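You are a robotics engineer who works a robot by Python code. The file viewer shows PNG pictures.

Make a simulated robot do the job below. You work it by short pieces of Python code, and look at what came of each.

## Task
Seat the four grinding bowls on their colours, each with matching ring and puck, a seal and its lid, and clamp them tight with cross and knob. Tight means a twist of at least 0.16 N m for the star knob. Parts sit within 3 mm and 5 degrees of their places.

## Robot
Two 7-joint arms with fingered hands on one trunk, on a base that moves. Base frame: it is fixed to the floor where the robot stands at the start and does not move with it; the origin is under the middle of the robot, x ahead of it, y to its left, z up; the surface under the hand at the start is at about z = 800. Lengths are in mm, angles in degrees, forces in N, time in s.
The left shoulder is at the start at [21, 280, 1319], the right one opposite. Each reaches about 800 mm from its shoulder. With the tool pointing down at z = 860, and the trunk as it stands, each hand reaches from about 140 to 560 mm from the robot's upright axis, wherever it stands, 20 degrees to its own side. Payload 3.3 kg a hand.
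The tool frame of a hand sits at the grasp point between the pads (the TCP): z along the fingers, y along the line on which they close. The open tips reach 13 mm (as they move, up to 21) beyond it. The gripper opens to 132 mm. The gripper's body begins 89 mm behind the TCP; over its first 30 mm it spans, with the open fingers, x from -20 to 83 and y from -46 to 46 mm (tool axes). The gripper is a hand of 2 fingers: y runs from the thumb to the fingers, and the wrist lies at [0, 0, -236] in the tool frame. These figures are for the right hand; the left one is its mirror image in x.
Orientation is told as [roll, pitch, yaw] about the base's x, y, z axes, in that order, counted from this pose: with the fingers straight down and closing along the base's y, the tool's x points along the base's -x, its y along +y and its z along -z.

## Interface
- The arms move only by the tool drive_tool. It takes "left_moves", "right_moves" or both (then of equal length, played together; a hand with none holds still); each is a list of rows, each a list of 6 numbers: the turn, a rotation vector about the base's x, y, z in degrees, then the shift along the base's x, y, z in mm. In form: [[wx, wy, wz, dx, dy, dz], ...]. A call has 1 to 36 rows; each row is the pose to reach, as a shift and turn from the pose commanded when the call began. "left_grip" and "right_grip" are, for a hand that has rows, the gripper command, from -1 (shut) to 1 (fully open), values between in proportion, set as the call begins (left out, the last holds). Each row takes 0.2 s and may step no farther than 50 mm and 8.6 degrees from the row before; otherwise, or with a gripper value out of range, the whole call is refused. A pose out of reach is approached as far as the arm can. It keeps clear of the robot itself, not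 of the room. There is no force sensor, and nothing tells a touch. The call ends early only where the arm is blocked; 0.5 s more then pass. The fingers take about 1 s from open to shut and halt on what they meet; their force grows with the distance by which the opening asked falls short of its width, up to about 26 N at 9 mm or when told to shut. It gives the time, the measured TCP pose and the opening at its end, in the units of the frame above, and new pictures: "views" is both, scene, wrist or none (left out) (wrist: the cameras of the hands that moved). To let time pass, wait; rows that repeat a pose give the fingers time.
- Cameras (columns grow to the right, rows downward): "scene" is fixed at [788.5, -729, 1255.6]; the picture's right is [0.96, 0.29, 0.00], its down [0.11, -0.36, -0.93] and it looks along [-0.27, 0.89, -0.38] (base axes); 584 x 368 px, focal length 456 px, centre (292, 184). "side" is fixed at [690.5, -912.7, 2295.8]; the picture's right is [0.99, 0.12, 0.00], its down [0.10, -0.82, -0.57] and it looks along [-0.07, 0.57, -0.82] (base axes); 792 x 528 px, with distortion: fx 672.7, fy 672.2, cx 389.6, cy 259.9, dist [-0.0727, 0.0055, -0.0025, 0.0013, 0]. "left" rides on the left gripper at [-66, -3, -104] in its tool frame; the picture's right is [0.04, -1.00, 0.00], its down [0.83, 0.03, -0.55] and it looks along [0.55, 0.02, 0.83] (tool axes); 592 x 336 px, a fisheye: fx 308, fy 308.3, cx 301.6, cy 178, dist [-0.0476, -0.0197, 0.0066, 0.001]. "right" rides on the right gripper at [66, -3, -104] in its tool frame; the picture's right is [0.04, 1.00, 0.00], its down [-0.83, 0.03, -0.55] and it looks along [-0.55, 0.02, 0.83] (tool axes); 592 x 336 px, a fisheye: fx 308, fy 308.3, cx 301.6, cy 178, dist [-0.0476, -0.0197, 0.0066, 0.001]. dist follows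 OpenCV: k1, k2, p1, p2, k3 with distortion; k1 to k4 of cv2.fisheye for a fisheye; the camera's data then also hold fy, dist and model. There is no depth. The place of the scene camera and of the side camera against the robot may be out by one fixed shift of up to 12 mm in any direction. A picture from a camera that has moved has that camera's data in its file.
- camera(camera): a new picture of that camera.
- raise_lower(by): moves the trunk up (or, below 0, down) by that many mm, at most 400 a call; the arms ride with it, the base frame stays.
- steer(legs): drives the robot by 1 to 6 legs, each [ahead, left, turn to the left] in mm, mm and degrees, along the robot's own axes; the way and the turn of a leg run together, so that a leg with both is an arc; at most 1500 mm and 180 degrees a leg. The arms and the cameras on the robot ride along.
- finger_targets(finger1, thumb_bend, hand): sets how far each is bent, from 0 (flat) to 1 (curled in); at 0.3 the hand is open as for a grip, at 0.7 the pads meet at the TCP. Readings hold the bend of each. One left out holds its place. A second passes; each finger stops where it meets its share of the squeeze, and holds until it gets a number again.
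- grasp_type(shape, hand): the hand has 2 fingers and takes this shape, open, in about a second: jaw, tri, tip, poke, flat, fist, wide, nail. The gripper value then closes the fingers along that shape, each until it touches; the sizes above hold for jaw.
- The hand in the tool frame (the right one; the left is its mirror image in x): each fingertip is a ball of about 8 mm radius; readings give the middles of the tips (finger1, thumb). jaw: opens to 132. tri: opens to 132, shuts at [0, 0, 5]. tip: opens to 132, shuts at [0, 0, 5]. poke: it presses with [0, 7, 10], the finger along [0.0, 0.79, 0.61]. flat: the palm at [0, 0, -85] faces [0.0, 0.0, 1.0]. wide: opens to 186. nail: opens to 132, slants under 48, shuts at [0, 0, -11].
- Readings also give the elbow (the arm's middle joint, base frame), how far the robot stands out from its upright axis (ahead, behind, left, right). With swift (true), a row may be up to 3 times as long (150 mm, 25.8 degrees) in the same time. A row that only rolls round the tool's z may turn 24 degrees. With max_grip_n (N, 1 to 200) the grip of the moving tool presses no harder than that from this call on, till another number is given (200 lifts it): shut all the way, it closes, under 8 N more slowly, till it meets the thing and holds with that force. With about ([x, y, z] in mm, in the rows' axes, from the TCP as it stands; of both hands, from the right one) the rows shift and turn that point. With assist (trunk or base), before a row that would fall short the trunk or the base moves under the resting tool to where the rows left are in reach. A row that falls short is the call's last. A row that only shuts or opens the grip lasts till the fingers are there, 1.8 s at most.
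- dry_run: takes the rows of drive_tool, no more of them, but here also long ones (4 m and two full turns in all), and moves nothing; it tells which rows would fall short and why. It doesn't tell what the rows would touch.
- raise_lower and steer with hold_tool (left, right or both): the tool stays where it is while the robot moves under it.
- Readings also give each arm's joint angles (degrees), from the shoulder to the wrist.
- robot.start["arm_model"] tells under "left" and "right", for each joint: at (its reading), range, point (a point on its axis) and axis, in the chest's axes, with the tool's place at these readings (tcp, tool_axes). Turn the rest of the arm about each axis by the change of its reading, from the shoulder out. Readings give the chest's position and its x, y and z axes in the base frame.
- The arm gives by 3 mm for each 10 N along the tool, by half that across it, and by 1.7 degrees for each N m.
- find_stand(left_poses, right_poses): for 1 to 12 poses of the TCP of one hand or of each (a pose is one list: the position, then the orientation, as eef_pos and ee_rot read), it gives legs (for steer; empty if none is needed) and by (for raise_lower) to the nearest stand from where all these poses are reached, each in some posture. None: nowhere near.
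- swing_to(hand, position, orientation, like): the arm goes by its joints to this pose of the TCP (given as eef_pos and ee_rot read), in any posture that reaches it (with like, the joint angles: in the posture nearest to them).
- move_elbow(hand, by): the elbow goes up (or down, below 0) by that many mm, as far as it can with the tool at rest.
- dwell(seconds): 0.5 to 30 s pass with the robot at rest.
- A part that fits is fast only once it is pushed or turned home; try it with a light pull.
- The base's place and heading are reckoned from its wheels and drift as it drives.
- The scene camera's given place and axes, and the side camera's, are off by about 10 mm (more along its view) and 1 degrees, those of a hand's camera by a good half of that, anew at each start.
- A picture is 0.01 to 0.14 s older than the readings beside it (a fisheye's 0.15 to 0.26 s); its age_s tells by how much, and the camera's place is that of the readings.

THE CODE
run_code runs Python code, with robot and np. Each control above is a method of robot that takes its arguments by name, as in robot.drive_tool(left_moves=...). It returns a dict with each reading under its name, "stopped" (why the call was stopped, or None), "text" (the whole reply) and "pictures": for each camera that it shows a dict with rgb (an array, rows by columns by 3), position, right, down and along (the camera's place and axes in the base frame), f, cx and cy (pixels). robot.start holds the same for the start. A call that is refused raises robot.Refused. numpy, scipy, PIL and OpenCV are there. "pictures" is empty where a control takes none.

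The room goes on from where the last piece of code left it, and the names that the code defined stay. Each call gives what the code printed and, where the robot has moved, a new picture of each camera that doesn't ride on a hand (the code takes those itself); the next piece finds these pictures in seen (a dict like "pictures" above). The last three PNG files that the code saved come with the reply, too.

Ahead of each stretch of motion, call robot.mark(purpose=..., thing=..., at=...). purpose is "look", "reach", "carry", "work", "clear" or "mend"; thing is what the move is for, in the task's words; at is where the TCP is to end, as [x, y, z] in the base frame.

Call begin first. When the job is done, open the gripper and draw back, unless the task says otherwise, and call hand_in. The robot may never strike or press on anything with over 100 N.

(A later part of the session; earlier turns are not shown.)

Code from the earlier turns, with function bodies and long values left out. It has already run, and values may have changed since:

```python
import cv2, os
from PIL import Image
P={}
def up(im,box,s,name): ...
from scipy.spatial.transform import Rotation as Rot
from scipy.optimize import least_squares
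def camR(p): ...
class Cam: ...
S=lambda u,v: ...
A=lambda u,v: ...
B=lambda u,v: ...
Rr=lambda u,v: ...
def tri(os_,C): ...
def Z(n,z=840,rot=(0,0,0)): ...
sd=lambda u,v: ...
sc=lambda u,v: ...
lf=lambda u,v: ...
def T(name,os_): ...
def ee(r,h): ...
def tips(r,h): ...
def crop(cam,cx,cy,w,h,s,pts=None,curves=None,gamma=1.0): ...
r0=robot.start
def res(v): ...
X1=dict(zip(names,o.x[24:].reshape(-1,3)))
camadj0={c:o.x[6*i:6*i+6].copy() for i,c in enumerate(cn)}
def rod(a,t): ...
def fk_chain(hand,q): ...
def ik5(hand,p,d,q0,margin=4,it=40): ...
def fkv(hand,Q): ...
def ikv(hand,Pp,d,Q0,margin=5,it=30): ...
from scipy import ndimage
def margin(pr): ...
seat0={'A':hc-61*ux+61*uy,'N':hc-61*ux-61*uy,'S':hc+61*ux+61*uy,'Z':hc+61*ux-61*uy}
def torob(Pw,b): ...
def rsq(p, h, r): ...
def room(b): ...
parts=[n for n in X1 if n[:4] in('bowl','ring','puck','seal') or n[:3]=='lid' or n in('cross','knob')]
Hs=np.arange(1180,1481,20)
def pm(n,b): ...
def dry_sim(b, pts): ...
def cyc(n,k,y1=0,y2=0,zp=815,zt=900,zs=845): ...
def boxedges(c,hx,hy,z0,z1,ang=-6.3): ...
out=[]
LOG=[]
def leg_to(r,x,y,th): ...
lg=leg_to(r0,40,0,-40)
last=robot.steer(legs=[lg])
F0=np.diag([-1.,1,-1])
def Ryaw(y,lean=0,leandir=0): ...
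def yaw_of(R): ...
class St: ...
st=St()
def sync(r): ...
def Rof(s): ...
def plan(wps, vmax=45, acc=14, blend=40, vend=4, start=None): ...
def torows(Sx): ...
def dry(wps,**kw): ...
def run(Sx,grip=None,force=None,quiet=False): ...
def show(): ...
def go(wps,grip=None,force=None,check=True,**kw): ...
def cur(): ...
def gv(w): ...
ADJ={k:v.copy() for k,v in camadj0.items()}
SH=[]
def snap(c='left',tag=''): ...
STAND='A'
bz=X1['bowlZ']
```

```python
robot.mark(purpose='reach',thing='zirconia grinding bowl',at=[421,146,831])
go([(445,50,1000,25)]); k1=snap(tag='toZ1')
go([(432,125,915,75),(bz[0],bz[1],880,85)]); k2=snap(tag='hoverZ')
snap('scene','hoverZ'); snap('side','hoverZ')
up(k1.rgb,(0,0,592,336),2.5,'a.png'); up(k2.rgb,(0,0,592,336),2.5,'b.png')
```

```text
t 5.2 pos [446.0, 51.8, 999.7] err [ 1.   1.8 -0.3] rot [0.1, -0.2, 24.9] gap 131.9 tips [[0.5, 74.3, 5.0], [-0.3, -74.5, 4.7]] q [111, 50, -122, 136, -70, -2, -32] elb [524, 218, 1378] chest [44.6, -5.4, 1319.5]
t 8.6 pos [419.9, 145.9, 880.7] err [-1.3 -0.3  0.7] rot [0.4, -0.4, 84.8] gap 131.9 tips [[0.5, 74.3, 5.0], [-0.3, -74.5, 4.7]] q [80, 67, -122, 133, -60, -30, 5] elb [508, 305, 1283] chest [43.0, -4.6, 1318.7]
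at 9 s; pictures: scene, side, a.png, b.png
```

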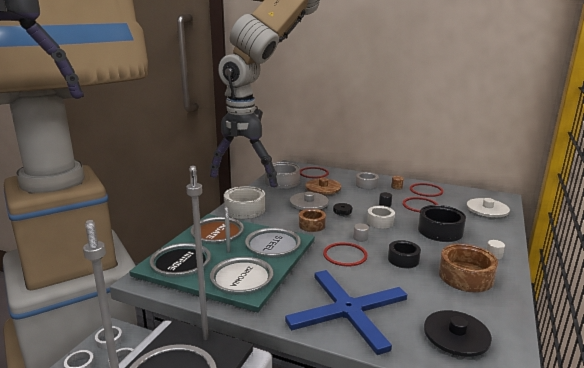

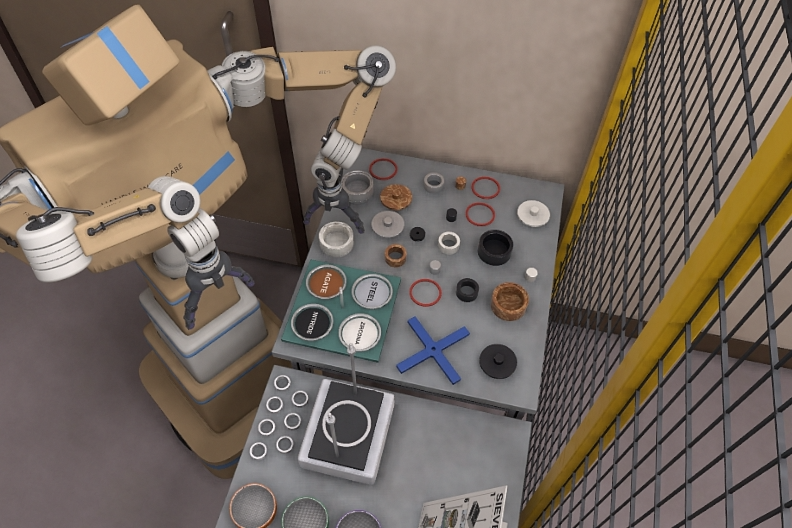

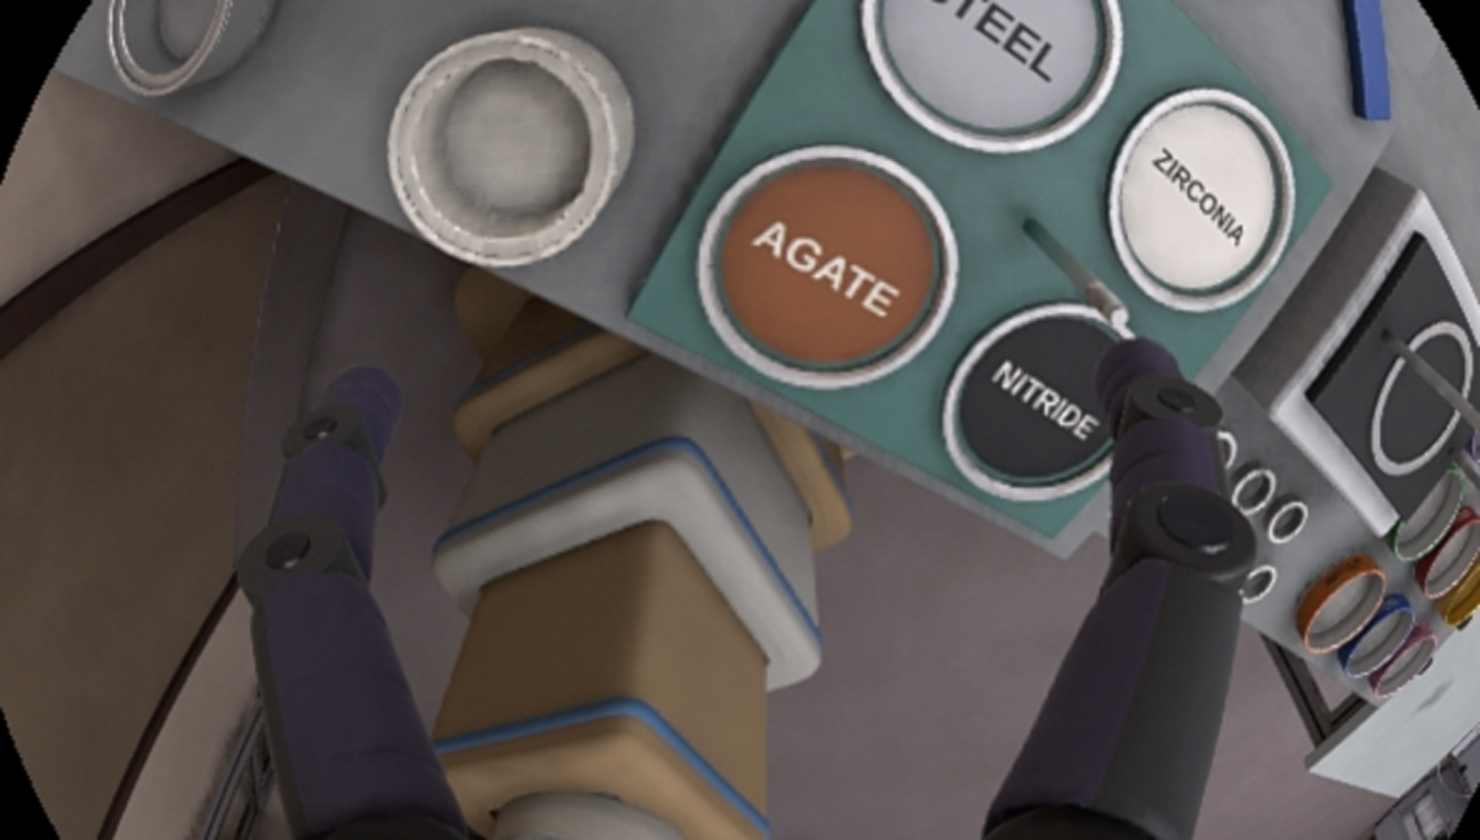

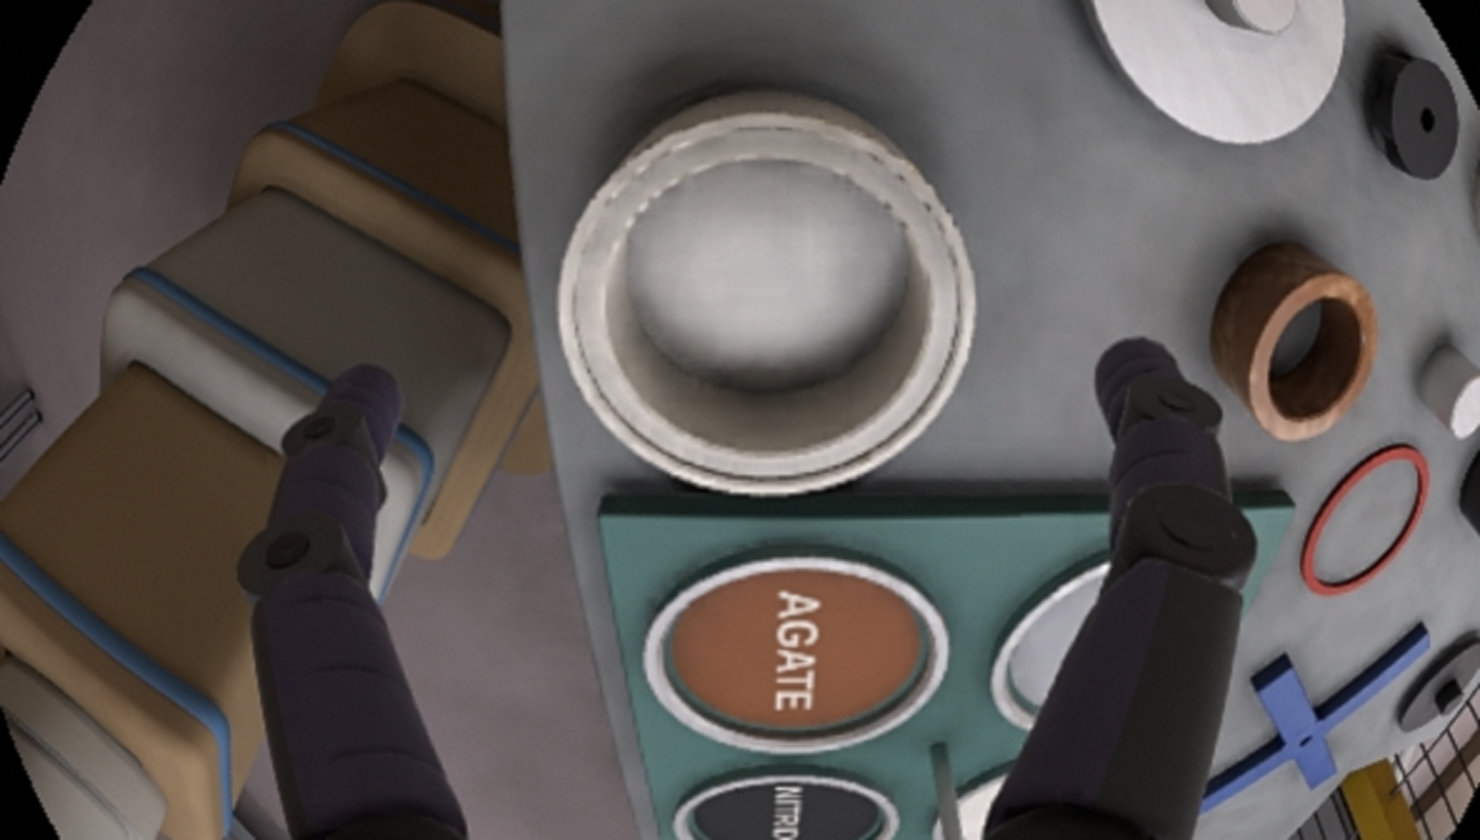

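```python
def sample(img,uv):
    uv=np.asarray(uv,np.float32)-0.5; sh=uv.shape[:-1]
    m=uv.reshape(-1,2); n=len(m); W=1000; pad=(-n)%W; m=np.vstack([m,np.zeros((pad,2),np.float32)]).reshape(-1,W,2)
    o=cv2.remap(img,m[...,0].copy(),m[...,1].copy(),cv2.INTER_CUBIC,borderMode=cv2.BORDER_CONSTANT)
    return o.reshape(-1,*img.shape[2:])[:n].reshape(*sh,*img.shape[2:])
def ortho(k,c,z,half=65,s=6,gamma=1,circles=(),grid=False):
    n=int(2*half*s); a=(np.arange(n)+0.5)/s-half
    Xg,Yg=np.meshgrid(c[0]+a,c[1]-a); uv=k.proj(np.c_[Xg.ravel(),Yg.ravel(),np.full(n*n,z)]).reshape(n,n,2)
    im=sample(k.rgb,uv)
    if gamma!=1: im=(255*(im/255.)**gamma).astype(np.uint8)
    im=np.ascontiguousarray(im)
    for (cx,cy,r) in circles:
        for t in np.linspace(0,2*np.pi,48,endpoint=False):
            cv2.circle(im,(int((cx+r*np.cos(t)-c[0]+half)*s),int((c[1]-cy-r*np.sin(t)+half)*s)),1,(0,255,0),-1)
    if grid:
        for g in range(-int(half//10)*10,int(half)+1,10):
            u=int((g+half)*s); cv2.line(im,(u,int(half*s)-4),(u,int(half*s)+4),(255,255,0),1); cv2.line(im,(int(half*s)-4,u),(int(half*s)+4,u),(255,255,0),1)
    return im
def getcam(i): k=Cam(SH[i]['p']).adj(ADJ[SH[i]['c']]); k.id=i; return k
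k0=getcam(0)
Image.fromarray(np.vstack([np.hstack([ortho(k,bz,843,60,4,grid=True) for k in (k0,k1,k2)]),np.hstack([ortho(k,seat0['A'],818,60,4,grid=True) for k in (k0,k1,k2)])])).save('a.png')
Image.fromarray(ortho(k2,bz,843,55,10,grid=True)).save('b.png')
up(k2.rgb,(420,0,592,200),7,'c.png')
```

```text
at 9 s; pictures: a.png, b.png, c.png
```

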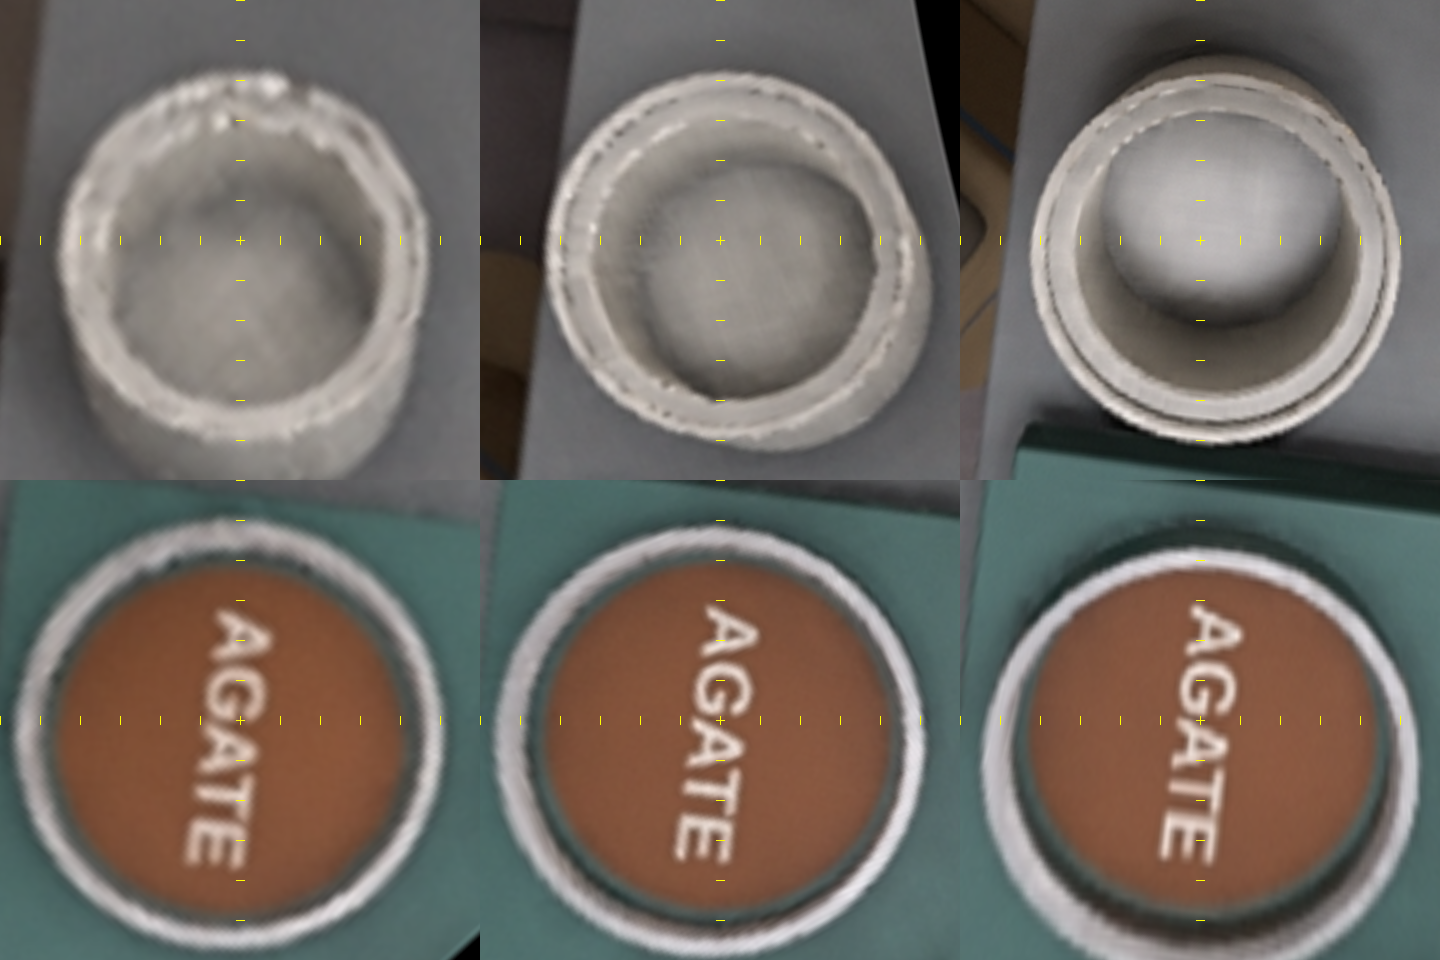

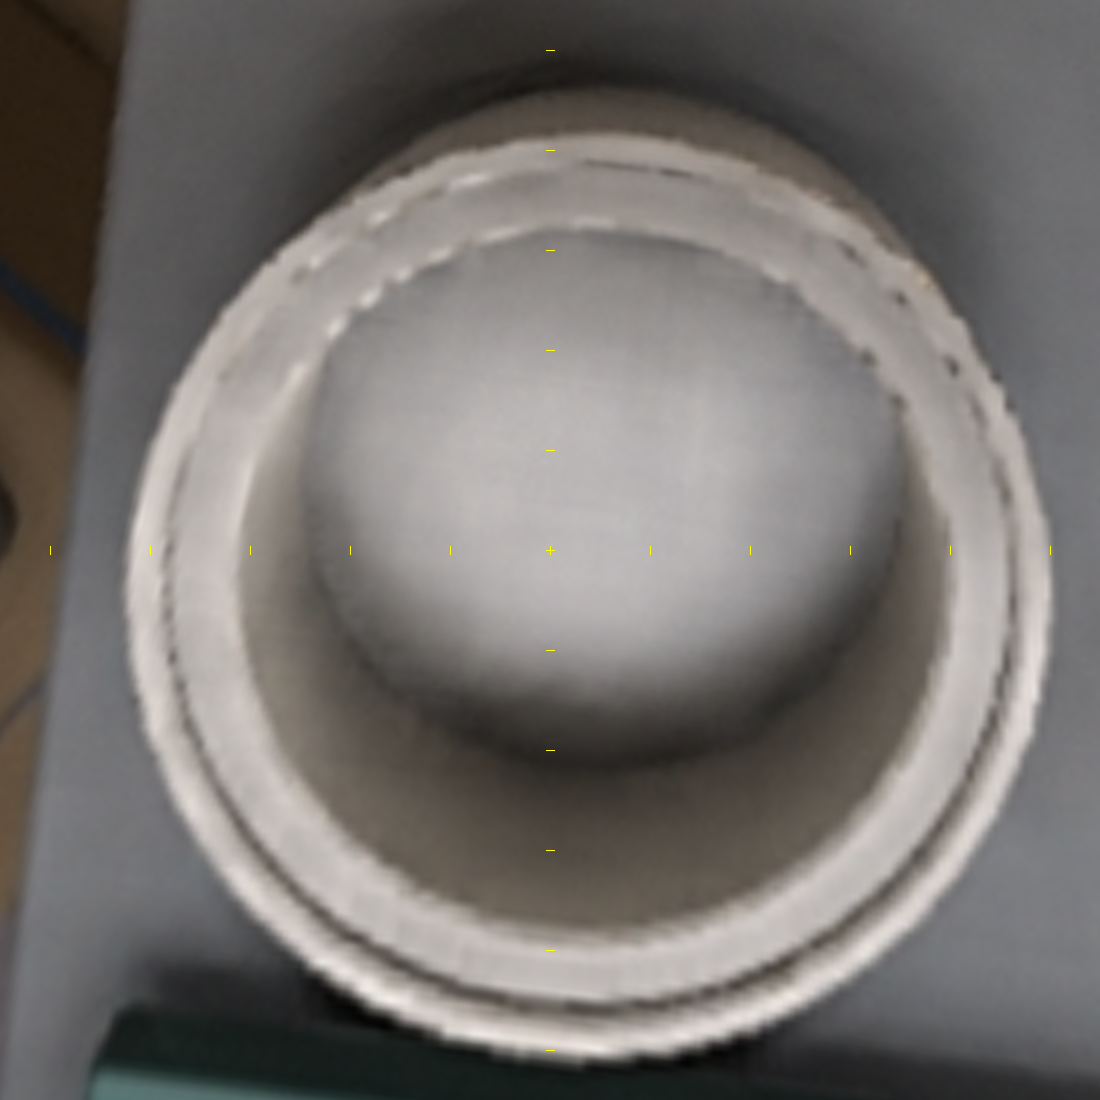

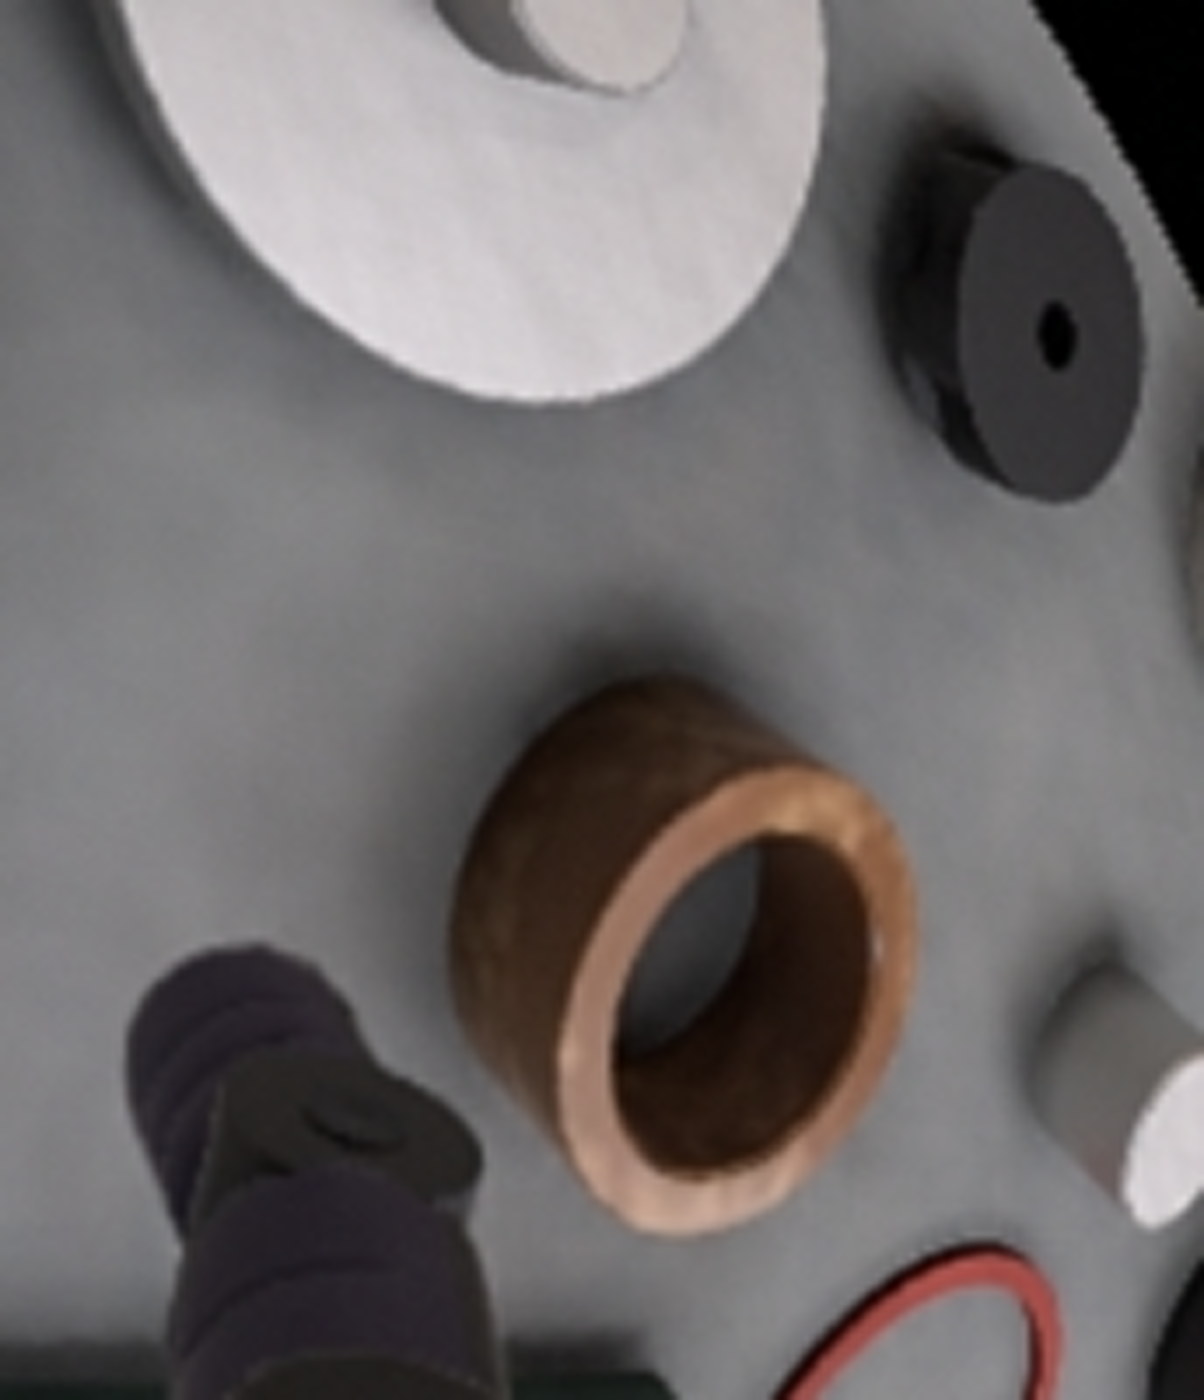

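```python
def finger_mask(k,r,uv,hand='left',pad=2):
    # True where pixel rays pass near the fingers (capsule model, camera frame)
    p,R=ee(r,hand); d=k.ray(uv); bad=np.zeros(len(d),bool)
    for t in r[hand+'_fingertips']:
        t=np.array(t); sg=np.sign(t[1]) if abs(t[1])>1 else 1; ay=abs(t[1])
        kn2=np.array([0,sg*(ay+3),t[2]-22]); kn1=np.array([0,sg*(0.55*ay+27),-45]); base=np.array([0,sg*28,-88])
        for a,b,ra,rb in [(t,kn2,8.5,12),(kn2,kn1,13,16),(kn1,base,16,16)]:
            for s in np.linspace(0,1,6):
                c=p+R@(a+(b-a)*s)-k.t; bad|=np.linalg.norm(np.cross(d,c),axis=1)<ra+(rb-ra)*s+pad
    return bad
def basis(n):
    n=np.array(n,float); n/=np.linalg.norm(n); u=np.cross([0,1,0],n); u/=np.linalg.norm(u); return u,np.cross(n,u),n
def circ(c,r,n=(0,0,1),N=72,th=None):
    u,v,_=basis(n); th=np.linspace(0,2*np.pi,N,endpoint=False) if th is None else th
    return np.array(c)+r*(np.cos(th)[:,None]*u+np.sin(th)[:,None]*v)
def chan(k,mode):
    f=k.rgb.astype(np.float32)
    if mode in('rg','red'): return (f[...,0]-f[...,1])[...,None].repeat(3,2).copy()
    return (np.sqrt(f+8)*14).astype(np.float32)
def edges(k,c,r,n=(0,0,1),srch=3.,mode='any',sign=0,N=90,thr=3.,arc=None,mask=True,rd=None):
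    # sign>0: brighter outside; arc: 'far'/'near' half with respect to the camera, with cos threshold
    th=np.linspace(0,2*np.pi,N,endpoint=False); Pw=circ(c,r,n,th=th); uv=k.proj(Pw)
    tg=k.proj(circ(c,r,n,th=th+0.01))-uv; tg/=np.linalg.norm(tg,axis=1)[:,None]
    nr=np.c_[-tg[:,1],tg[:,0]]; nr*=np.sign(np.sum(nr*(k.proj(circ(c,r+0.5,n,th=th))-uv),1))[:,None]
    ss=np.arange(-srch-1,srch+1.01,0.25); img=chan(k,mode)
    prof=np.mean([sample(img,uv[:,None]+ss[None,:,None]*nr[:,None]+o*tg[:,None]) for o in(-1,0,1)],0)
    if mode=='red':
        g=ndimage.gaussian_filter1d(prof[...,0],4,axis=1); thr=20
    else:
        gr=ndimage.gaussian_filter1d(prof,2,axis=1,order=1)*4
        g=np.linalg.norm(gr,axis=2)/1.732 if sign==0 else sign*gr.mean(2)
    w=g*np.exp(-0.5*(ss/(1.5*srch))**2); w[:,:4]=-1e9; w[:,-4:]=-1e9
    i=w.argmax(1); ar=np.arange(N); a,b,cc=g[ar,i-1],g[ar,i],g[ar,i+1]
    off=ss[i]+0.25*np.clip(0.5*(a-cc)/np.minimum(a-2*b+cc,-1e-6),-1,1)
    pt=uv+off[:,None]*nr; H,Wd=k.rgb.shape[:2]
    ok=(b>thr)&(i>4)&(i<len(ss)-5)&(pt[:,0]>3)&(pt[:,0]<Wd-3)&(pt[:,1]>3)&(pt[:,1]<H-3)
    if k.model=='fisheye':
        ok&=np.hypot(pt[:,0]-k.cx,pt[:,1]-k.cy)<285
        if mask: ok&=~finger_mask(k,SH[k.id]['r'],pt,SH[k.id]['c'])
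    if arc is not None:
        rad=(Pw-np.array(c))/r; v=k.t-Pw; nn=basis(n)[2]; v-=np.outer(v@nn,nn)*(1-1e-9); cs=np.sum(rad*v,1)/np.linalg.norm(k.t-Pw,axis=1)
        ok&=(cs<arc[1]) if arc[0]=='far' else (cs>arc[1])
    return pt[ok]
def cres(k,pt,c,r,n=(0,0,1),d=None):
    # residual in approx px
    d=k.ray(pt) if d is None else d; n=np.array(n,float); n=n/np.linalg.norm(n); c=np.array(c,float)
    s=((c-k.t)@n)/(d@n); q=k.t+d*s[:,None]-c; rr=np.linalg.norm(q,axis=1); e=q/rr[:,None]; tg=np.cross(n,e)
    m=np.cross(d,tg); m/=np.linalg.norm(m,axis=1)[:,None]
    return (rr-r)*np.abs(np.sum(m*e,1))*k.fx/s
def overlay(k,ptsl,s=2.5,gamma=0.8,box=None):
    im=cv2.resize(k.rgb,None,fx=s,fy=s,interpolation=cv2.INTER_CUBIC); im=np.ascontiguousarray((255*(im/255.)**gamma).astype(np.uint8))
    for pts,col in ptsl:
        for u in pts: cv2.circle(im,(int(u[0]*s),int(u[1]*s)),1,col,-1)
    if box: im=im[int(box[1]*s):int(box[3]*s),int(box[0]*s):int(box[2]*s)]
    return im
# feature table: r,z, detection options
FT={'disc':[43.5,818.],'bowlO':[46.,843.],'bowlI':[35.6,840.],'ringO':[28.,830.],'ringI':[20.,830.],'seal':[39.,805.],'knob':[20.,821.],'lidS':[46.,821.],'puck':[13.5,829.]}
OB={n:X1[n][:2]+np.array([3,-4.]) for n in parts}
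for s_ in 'ANSZ': OB['seat'+s_]=seat0[s_]+np.array([0,-4.])
def feats(n):
    if n=='seatA': return [('disc',dict(mode='rg',sign=-1,arc=('far',0.25)))]
    if n=='seatN': return [('disc',dict(mode='rg',sign=-1,arc=('far',0.25),thr=2))]
    if n[:4]=='seat': return [('disc',dict(sign=-1,arc=('far',0.25)))]
    if n=='bowlZ': return [('bowlO',dict(sign=-1,arc=('far',0.0)))]
    if n=='bowlS': return []
    if n=='ringA': return [('ringO',dict(mode='any',arc=('far',0.0))),('ringI',dict(sign=1))]
    if n=='ringZ': return [('ringO',dict(sign=-1,arc=('far',0.0))),('ringI',dict(sign=1))]
    if n[:4]=='seal': return [('seal',dict(mode='red'))]
    if n=='knob': return [('knob',dict(sign=1,arc=('far',0.0)))]
    if n=='lidS': return [('lidS',dict(sign=-1,arc=('far',0.1)))]
    return []
ids=[0,k1.id,k2.id]
def collect(ids,srch,cams=None):
    O=[]
    for i in ids:
        k=getcam(i) if cams is None else cams[i]
        for n in OB:
            for f,kw in feats(n):
                c=np.r_[OB[n],FT[f][1]]
                if (c-k.t)@k.R[:,2]<20: continue
                pt=edges(k,c,FT[f][0],srch=srch,**kw)
                if len(pt)>14: O.append((i,n,f,pt))
    return O
O=collect(ids,5)
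Image.fromarray(np.vstack([overlay(getcam(i),[(o_[3],(0,255,0)) for o_ in O if o_[0]==i],2) for i in ids])).save('a.png')
```

```text
at 9 s; pictures: none, as the robot has not moved
```

View /workdir/runs/start0/a.png

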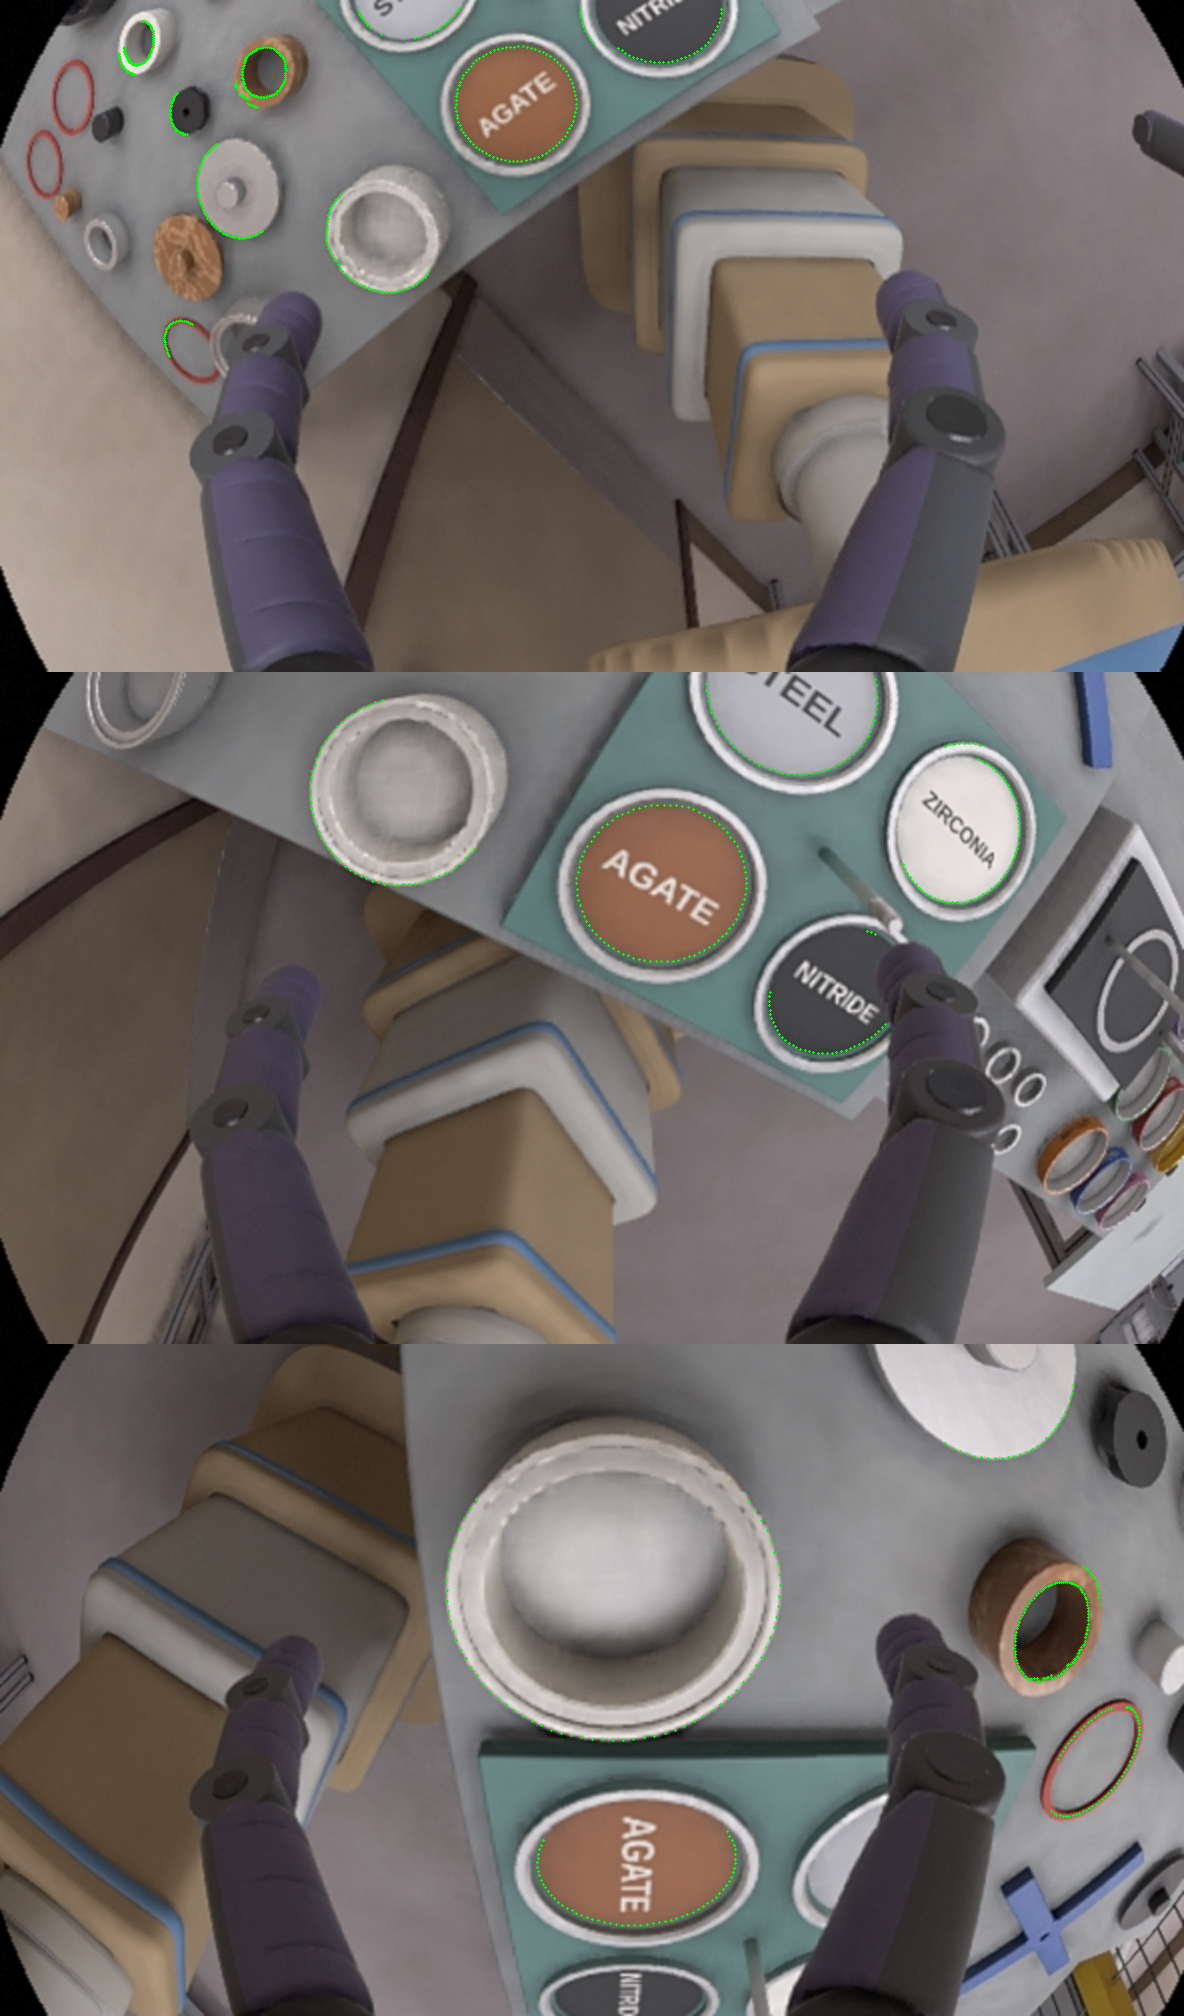

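```python
# nominal left mount in the tool frame (from picture poses)
def mount_nom(h):
    Rs=[];ts=[]
    for s in SH:
        if s['c']==h:
            p,R=ee(s['r'],h); k=Cam(s['p']); Rs.append(R.T@k.R); ts.append(R.T@(k.t-p))
    return Rot.from_matrix(Rs).mean().as_matrix(),np.mean(ts,0),np.std(ts,0)
MR,Mt,sd_=mount_nom('left'); print(MR.round(4),Mt.round(2),sd_.round(2))
ktool0=Cam(SH[0]['p'],MR,Mt)
TIPOBS=[(np.array([0,74.4,5.]),(85+370/6,126+203/6)),(np.array([0,-74.4,5.]),(405+290/6,114+215/6))]
def shotcam(i,adj,e):
    k=Cam(SH[i]['p']).adj(adj); p,_=ee(SH[i]['r'],SH[i]['c']); dR=Rot.from_rotvec(np.radians(e[:3])).as_matrix()
    k=Cam(k.p,dR@k.R,p+dR@(k.t-p)+e[3:]); k.id=i; return k
def BA(O,fixmount=False,fixf=(),sp=(0.12,0.5),verbose=True):
    ids=sorted({o_[0] for o_ in O}); ns=sorted({o_[1] for o_ in O}); fs=sorted({o_[2] for o_ in O})
    x0=np.r_[ADJ['left'],np.zeros(6*len(ids)),np.ravel([OB[n] for n in ns]),np.ravel([FT[f] for f in fs])]
    dcam=[Cam(SH[o_[0]]['p'],np.eye(3),np.zeros(3)).ray(o_[3]) for o_ in O]
    def un(x):
        a=x[:6]; e=x[6:6+6*len(ids)].reshape(-1,6); j=6+6*len(ids); ob=x[j:j+2*len(ns)].reshape(-1,2); ft=x[j+2*len(ns):].reshape(-1,2); return a,e,ob,ft
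    _,_,ob0,ft0=un(x0)
    def f(x,parts_=False):
        a,e,ob,ft=un(x); K={i:shotcam(i,a,e[j]) for j,i in enumerate(ids)}; r=[]
        for (i,n,ff,pt),dc in zip(O,dcam):
            q=ft[fs.index(ff)]; r.append(cres(K[i],pt,np.r_[ob[ns.index(n)],q[1]],q[0],d=dc@K[i].R.T))
        if parts_: return r,K
        r=[np.sign(z)*np.sqrt(2*np.log1p((z/0.4)**2/2))*min(1,np.sqrt(12/len(z))) *1.5 for z in r]
        kt=ktool0.adj(a)
        r+= [(kt.proj(t)[0]-uv)/1.5 for t,uv in TIPOBS]
        r+=[a[:3]/0.6,a[3:]/10,(e[:,:3]/sp[0]).ravel(),(e[:,3:]/sp[1]).ravel(),((ob-ob0)/15).ravel()]
        r+=[(ft[j]-ft0[j])/(0.01 if ff in fixf else 4) for j,ff in enumerate(fs)]
        if fixmount: r.append((a-x0[:6])*300)
        return np.concatenate(r)
    o=least_squares(f,x0,x_scale=1.0,max_nfev=25); a,e,ob,ft=un(o.x); cov=np.linalg.inv(o.jac.T@o.jac); sa,se,sob,sft=un(np.sqrt(np.diag(cov)))
    r,K=f(o.x,True)
    if verbose:
        print('mount',a.round(2),'+-',sa.round(2))
        for j,i in enumerate(ids): print('shot',i,SH[i]['tag'],e[j].round(2),'rms',np.round([np.median(np.abs(z))*1.48 for z,o_ in zip(r,O) if o_[0]==i],2))
        for j,n in enumerate(ns): print(n,ob[j].round(2),sob[j].round(2),end='; ')
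        print()
        for j,n in enumerate(fs): print(n,ft[j].round(2),sft[j].round(2),end='; ')
        print()
    ADJ['left']=a
    for j,n in enumerate(ns): OB[n]=ob[j].copy()
    for j,n in enumerate(fs): FT[n]=list(ft[j])
    return K
KK=BA(O,verbose=False)
O=collect(ids,2.5,KK); KK=BA(O)
```

```text
[[ 0.0412  0.8326  0.5523]
 [-0.9991  0.0343  0.0228]
 [ 0.     -0.5528  0.8333]] [ -66.94   -3.1  -103.22] [0.94 0.11 1.05]
mount [-0.25 -0.48 -0.21  2.91  6.43 -7.36] +- [0.11 0.18 0.24 0.84 0.54 0.94]
shot 0 A0 [-0.08  0.01 -0.06 -0.29  0.11 -0.26] rms [0.05 0.08 0.4  0.27 0.09 0.23 0.28 0.11 0.29 0.19 0.19]
shot 4 toZ1 [-0.12  0.16  0.12  0.71  0.05  0.44] rms [0.21 0.09 0.29 0.22 0.27]
shot 5 hoverZ [ 0.16  0.11 -0.06 -0.42 -0.16 -0.18] rms [0.06 0.31 0.31 0.28 0.09 0.13]
bowlZ [423.38 143.15] [0.61 0.56]; knob [639.51 191.46] [2.24 3.08]; lidS [555.1  219.06] [1.09 1.12]; ringA [587.2  111.88] [0.85 1.16]; ringZ [726.81 169.19] [1.36 1.89]; seal1 [676.87  11.01] [4.13 3.6 ]; seal4 [519.49 430.32] [2.01 4.14]; seatA [416.65   6.47] [0.58 0.52]; seatN [ 401.31 -116.34] [1.05 0.67]; seatS [538.61  -9.45] [0.79 0.95]; seatZ [ 523.14 -132.2 ] [1.21 1.06]; 
bowlO [ 45.37 845.82] [0.18 0.94]; disc [ 43.33 818.6 ] [0.13 0.98]; knob [ 20.45 820.86] [0.38 3.9 ]; lidS [ 45.48 815.71] [0.27 1.11]; ringI [ 20.78 829.62] [0.09 0.97]; ringO [ 28.67 829.81] [0.18 0.99]; seal [ 38.56 805.38] [0.64 3.12];
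at 9 s; pictures: none, as the robot has not moved
```

```python
for s in [dict(r=r0,p=P['left'],tag='start')]+[s for s in SH if s['c']=='left']:
    p,R=ee(s['r'],'left'); k=Cam(s['p']); print(s['tag'],(R.T@(k.t-p)).round(2),np.degrees(Rot.from_matrix((R.T@k.R)@MR.T).as_rotvec()).round(2))
for i in range(3):
    r=robot.camera(camera='left'); print(r['pictures']['left']['position'],r['pictures']['left']['along'],r['text'],r['taken'])
```

```text
start [ -67.42   -2.1  -103.81] [-0.06 -0.05 -0.  ]
A0 [ -66.29   -2.95 -102.83] [-0.01 -0.12 -0.01]
toZ1 [ -66.27   -3.19 -102.18] [-0.04 -0.01  0.01]
hoverZ [ -68.26   -3.17 -104.65] [0.05 0.13 0.01]
[429.9 212.8 985.8] [-0.0776 -0.5436 -0.8357] taken 
[429.9 212.8 985.8] [-0.0776 -0.5436 -0.8357] taken 
[429.9 212.8 985.8] [-0.0776 -0.5436 -0.8357] taken
at 9 s; pictures: none, as the robot has not moved
```

```python
Mt=np.array([-66.4,-2.9,-103.7]); ktool0=Cam(SH[0]['p'],MR,Mt)
def tool_of(i):
    k=Cam(SH[i]['p']); R=k.R@MR.T; return k.t-R@Mt,R
def fitc(k,c,r,n=(0,0,1),free='xy',srchs=(6,3,2),zprior=0.8,out=None,**kw):
    c=np.array(c,float); n=np.array(n,float); c0=c.copy(); r0_=r
    for s in srchs:
        pt=edges(k,c,r,n,srch=s,**kw); d=k.ray(pt)
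        if len(pt)<8: print('few points'); return c,r,n,pt,9
        def un(x): return (np.r_[x[:2],x[2] if 'z' in free else c0[2]],x[3] if 'r' in free else r0_,np.r_[x[4:6],1] if 'n' in free else n)
        def f(x):
            return np.r_[cres(k,pt,*un(x),d=d)/0.3,(x[2]-c0[2])/zprior*2,(x[3]-r0_)/5,(x[4:6]-n[:2]/n[2])/0.5]
        o=least_squares(f,np.r_[c,r,n[:2]/n[2]],loss='cauchy'); c,r,n=un(o.x)
    e=cres(k,pt,c,r,n,d=d)
    if out is not None: out.append((k.proj(circ(c,r,n,N=60)),(255,0,255))); out.append((pt,(0,255,0)))
    return c,r,n,pt,float(np.median(np.abs(e))*1.48)
k=getcam(k2.id); tp,tR=tool_of(k.id)
c,r_,_,pt,e=fitc(k,[*OB['bowlZ'],FT['bowlO'][1]],FT['bowlO'][0],free='xyz',sign=-1,arc=('far',0.0)); print(c,e,tp,c-tp)
d=c-tp; tgt=st.p[:2]+d[:2]
robot.mark(purpose='reach',thing='zirconia grinding bowl',at=[*tgt,833])
go([(*tgt,862,85),(*tgt,833,85)],grip=gv(116))
k=snap(tag='atZ')
run([cur()],grip=-1)
k3=snap(tag='gripZ')
up(k3.rgb,(0,0,592,336),2.5,'a.png')
```

```text
[423.87260157 143.00340832 845.78349116] 0.27657784153419296 [420.39347301 147.47801005 881.81094494] [  3.47912856  -4.47460173 -36.02745377]
t 9.9 pos [423.5, 142.2, 833.6] err [-1.2  0.5  0.6] rot [0.0, -0.1, 85.3] gap 112.7 tips [[-0.8, 61.2, 7.1], [-0.1, -64.7, 6.1]] q [71, 63, -122, 123, -50, -33, -3] elb [508, 289, 1256] chest [43.0, -4.5, 1318.7]
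t 11.8 pos [423.3, 142.3, 833.6] err [-1.4  0.6  0.6] rot [0.0, 0.0, 85.4] gap 84.8 tips [[-0.2, 49.7, 5.2], [-0.1, -52.0, 5.3]] q [71, 63, -122, 123, -50, -33, -3] elb [508, 289, 1256] chest [43.0, -4.6, 1318.7]
at 12 s; pictures: scene, side, a.png
```

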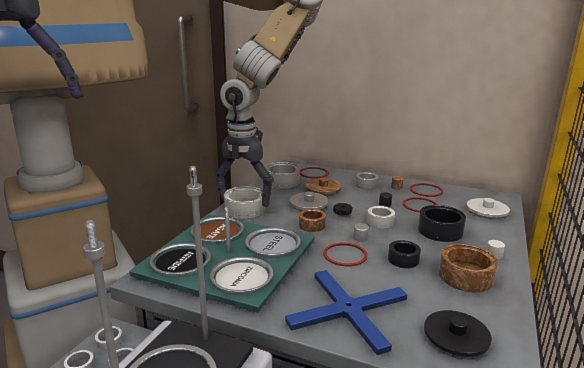

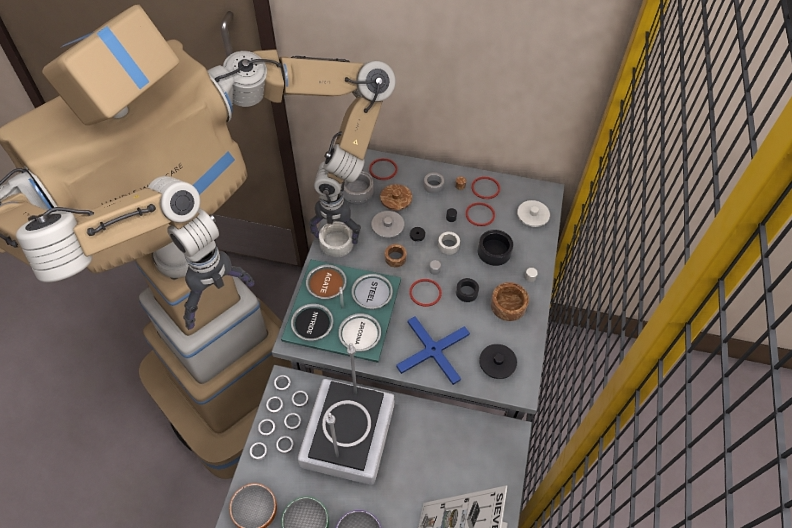

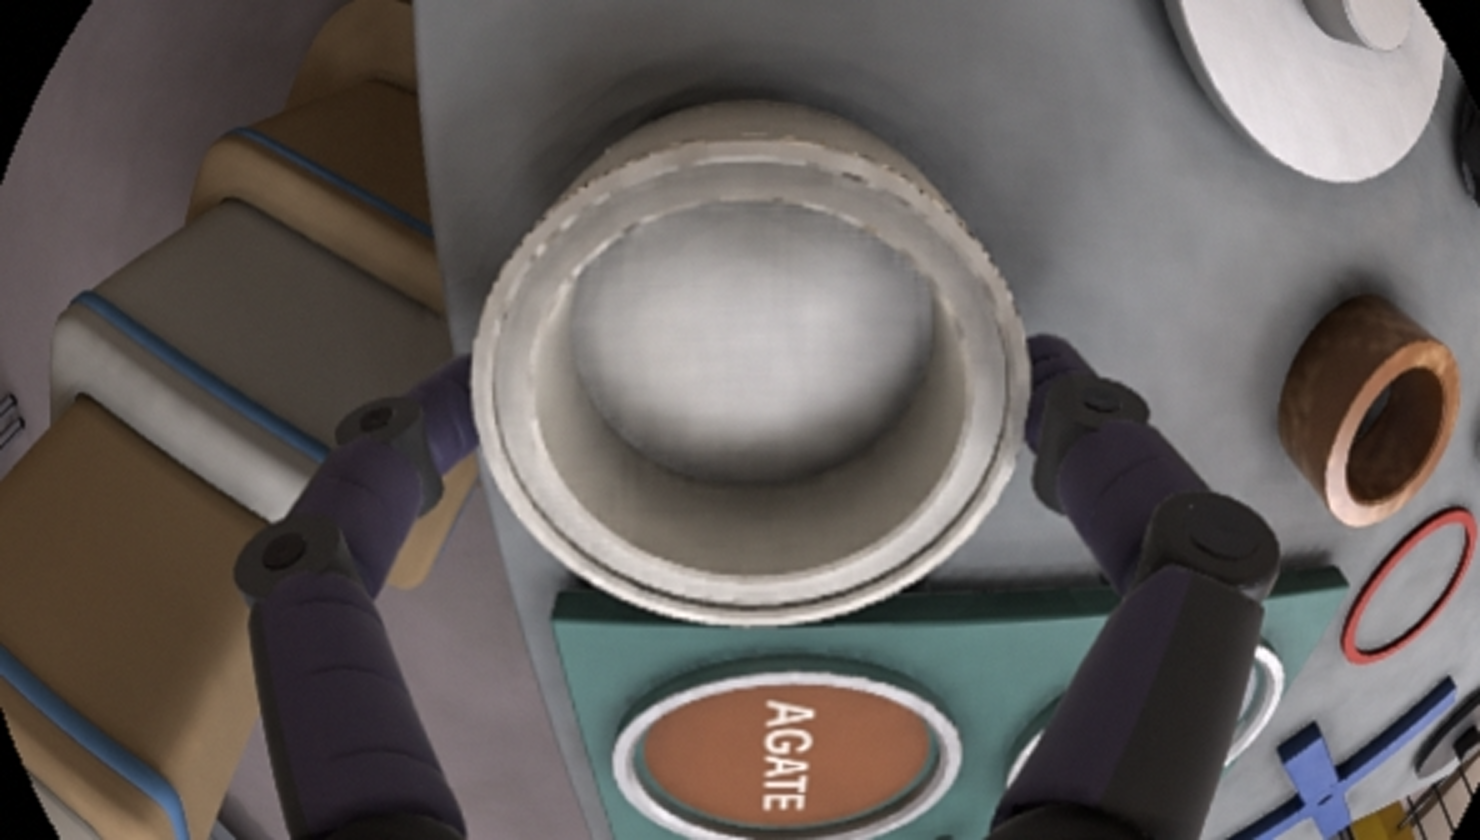

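```python
OB['post']=np.mean([OB['seat'+s_] for s_ in 'ANSZ'],0)
DIM={'bowl':(46,846),'ring':(29,830),'puck':(14,830),'seal':(42,808),'lid':(46,833),'knob':(21,821),'cross':(112,817),'post':(5,910),'seat':(55,830)}
TOP={}
def obst(skip=()):
    L=[]
    for n,c in OB.items():
        if n in skip: continue
        key=[d for d in DIM if n.startswith(d)][0]; L.append((n,c,DIM[key][0],TOP.get(n,DIM[key][1])))
    return L
def clear(wps,held=None,gap=None,skip=(),lim=8,**kw):
    Sx=plan(wps,**{**kw,'vmax':8}); g=st.r['left_finger_gap'] if gap is None else gap; ay=g/2+8.5; res={}
    sph=[((0,s*ay,5),8.5) for s in(-1,1)]+[((0,s*(ay+10),-17),11) for s in(-1,1)]+[((0,s*(0.5*ay+42),-45),13) for s in(-1,1)]+[((-72,0,-105),20)]
    for s in Sx:
        R=Rof(s)
        for n,c,r,top in obst(skip):
            ds=[]
            for q,rr in sph:
                w=s[:3]+R@np.array(q); ds.append(np.hypot(max(np.linalg.norm(w[:2]-c)-r,0),max(w[2]-top,0))-rr)
            if held: 
                a=np.linalg.norm(s[:2]-c)-r-held[0]; b=s[2]-held[1]-top; ds.append(np.hypot(a,b) if a>0 and b>0 else max(a,b))
            res[n]=min(res.get(n,1e9),min(ds))
    bad={n:round(v,1) for n,v in res.items() if v<lim}
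    if bad: print('CLEARANCE',bad)
    return not bad
sZ=OB['seatZ']
w=[(*st.p[:2],885,85),(505,40,960,85),(*(sZ+[0,10]),960,85),(*sZ,880,85)]
print(clear(w,held=(46,31),skip=['bowlZ']))
robot.mark(purpose='carry',thing='zirconia grinding bowl',at=[*sZ,850])
go(w,vmax=38,acc=10)
k4=snap(tag='overSeatZ'); ks=snap('scene','overSeatZ'); kr=snap('right','overSeatZ')
up(k4.rgb,(0,0,592,336),2.5,'a.png'); up(ks.rgb,(160,170,320,330),7,'b.png')
```

```text
True
t 16.2 pos [523.7, -131.5, 879.5] err [ 0.6  0.7 -0.5] rot [0.1, -0.1, 84.9] gap 81.1 tips [[-0.2, 49.7, 5.2], [0.4, -50.9, 4.6]] q [86, 16, -117, 68, -62, 6, 1] elb [489, 50, 1280] chest [44.1, -8.0, 1315.2]
at 16 s; pictures: scene, side, a.png, b.png
```

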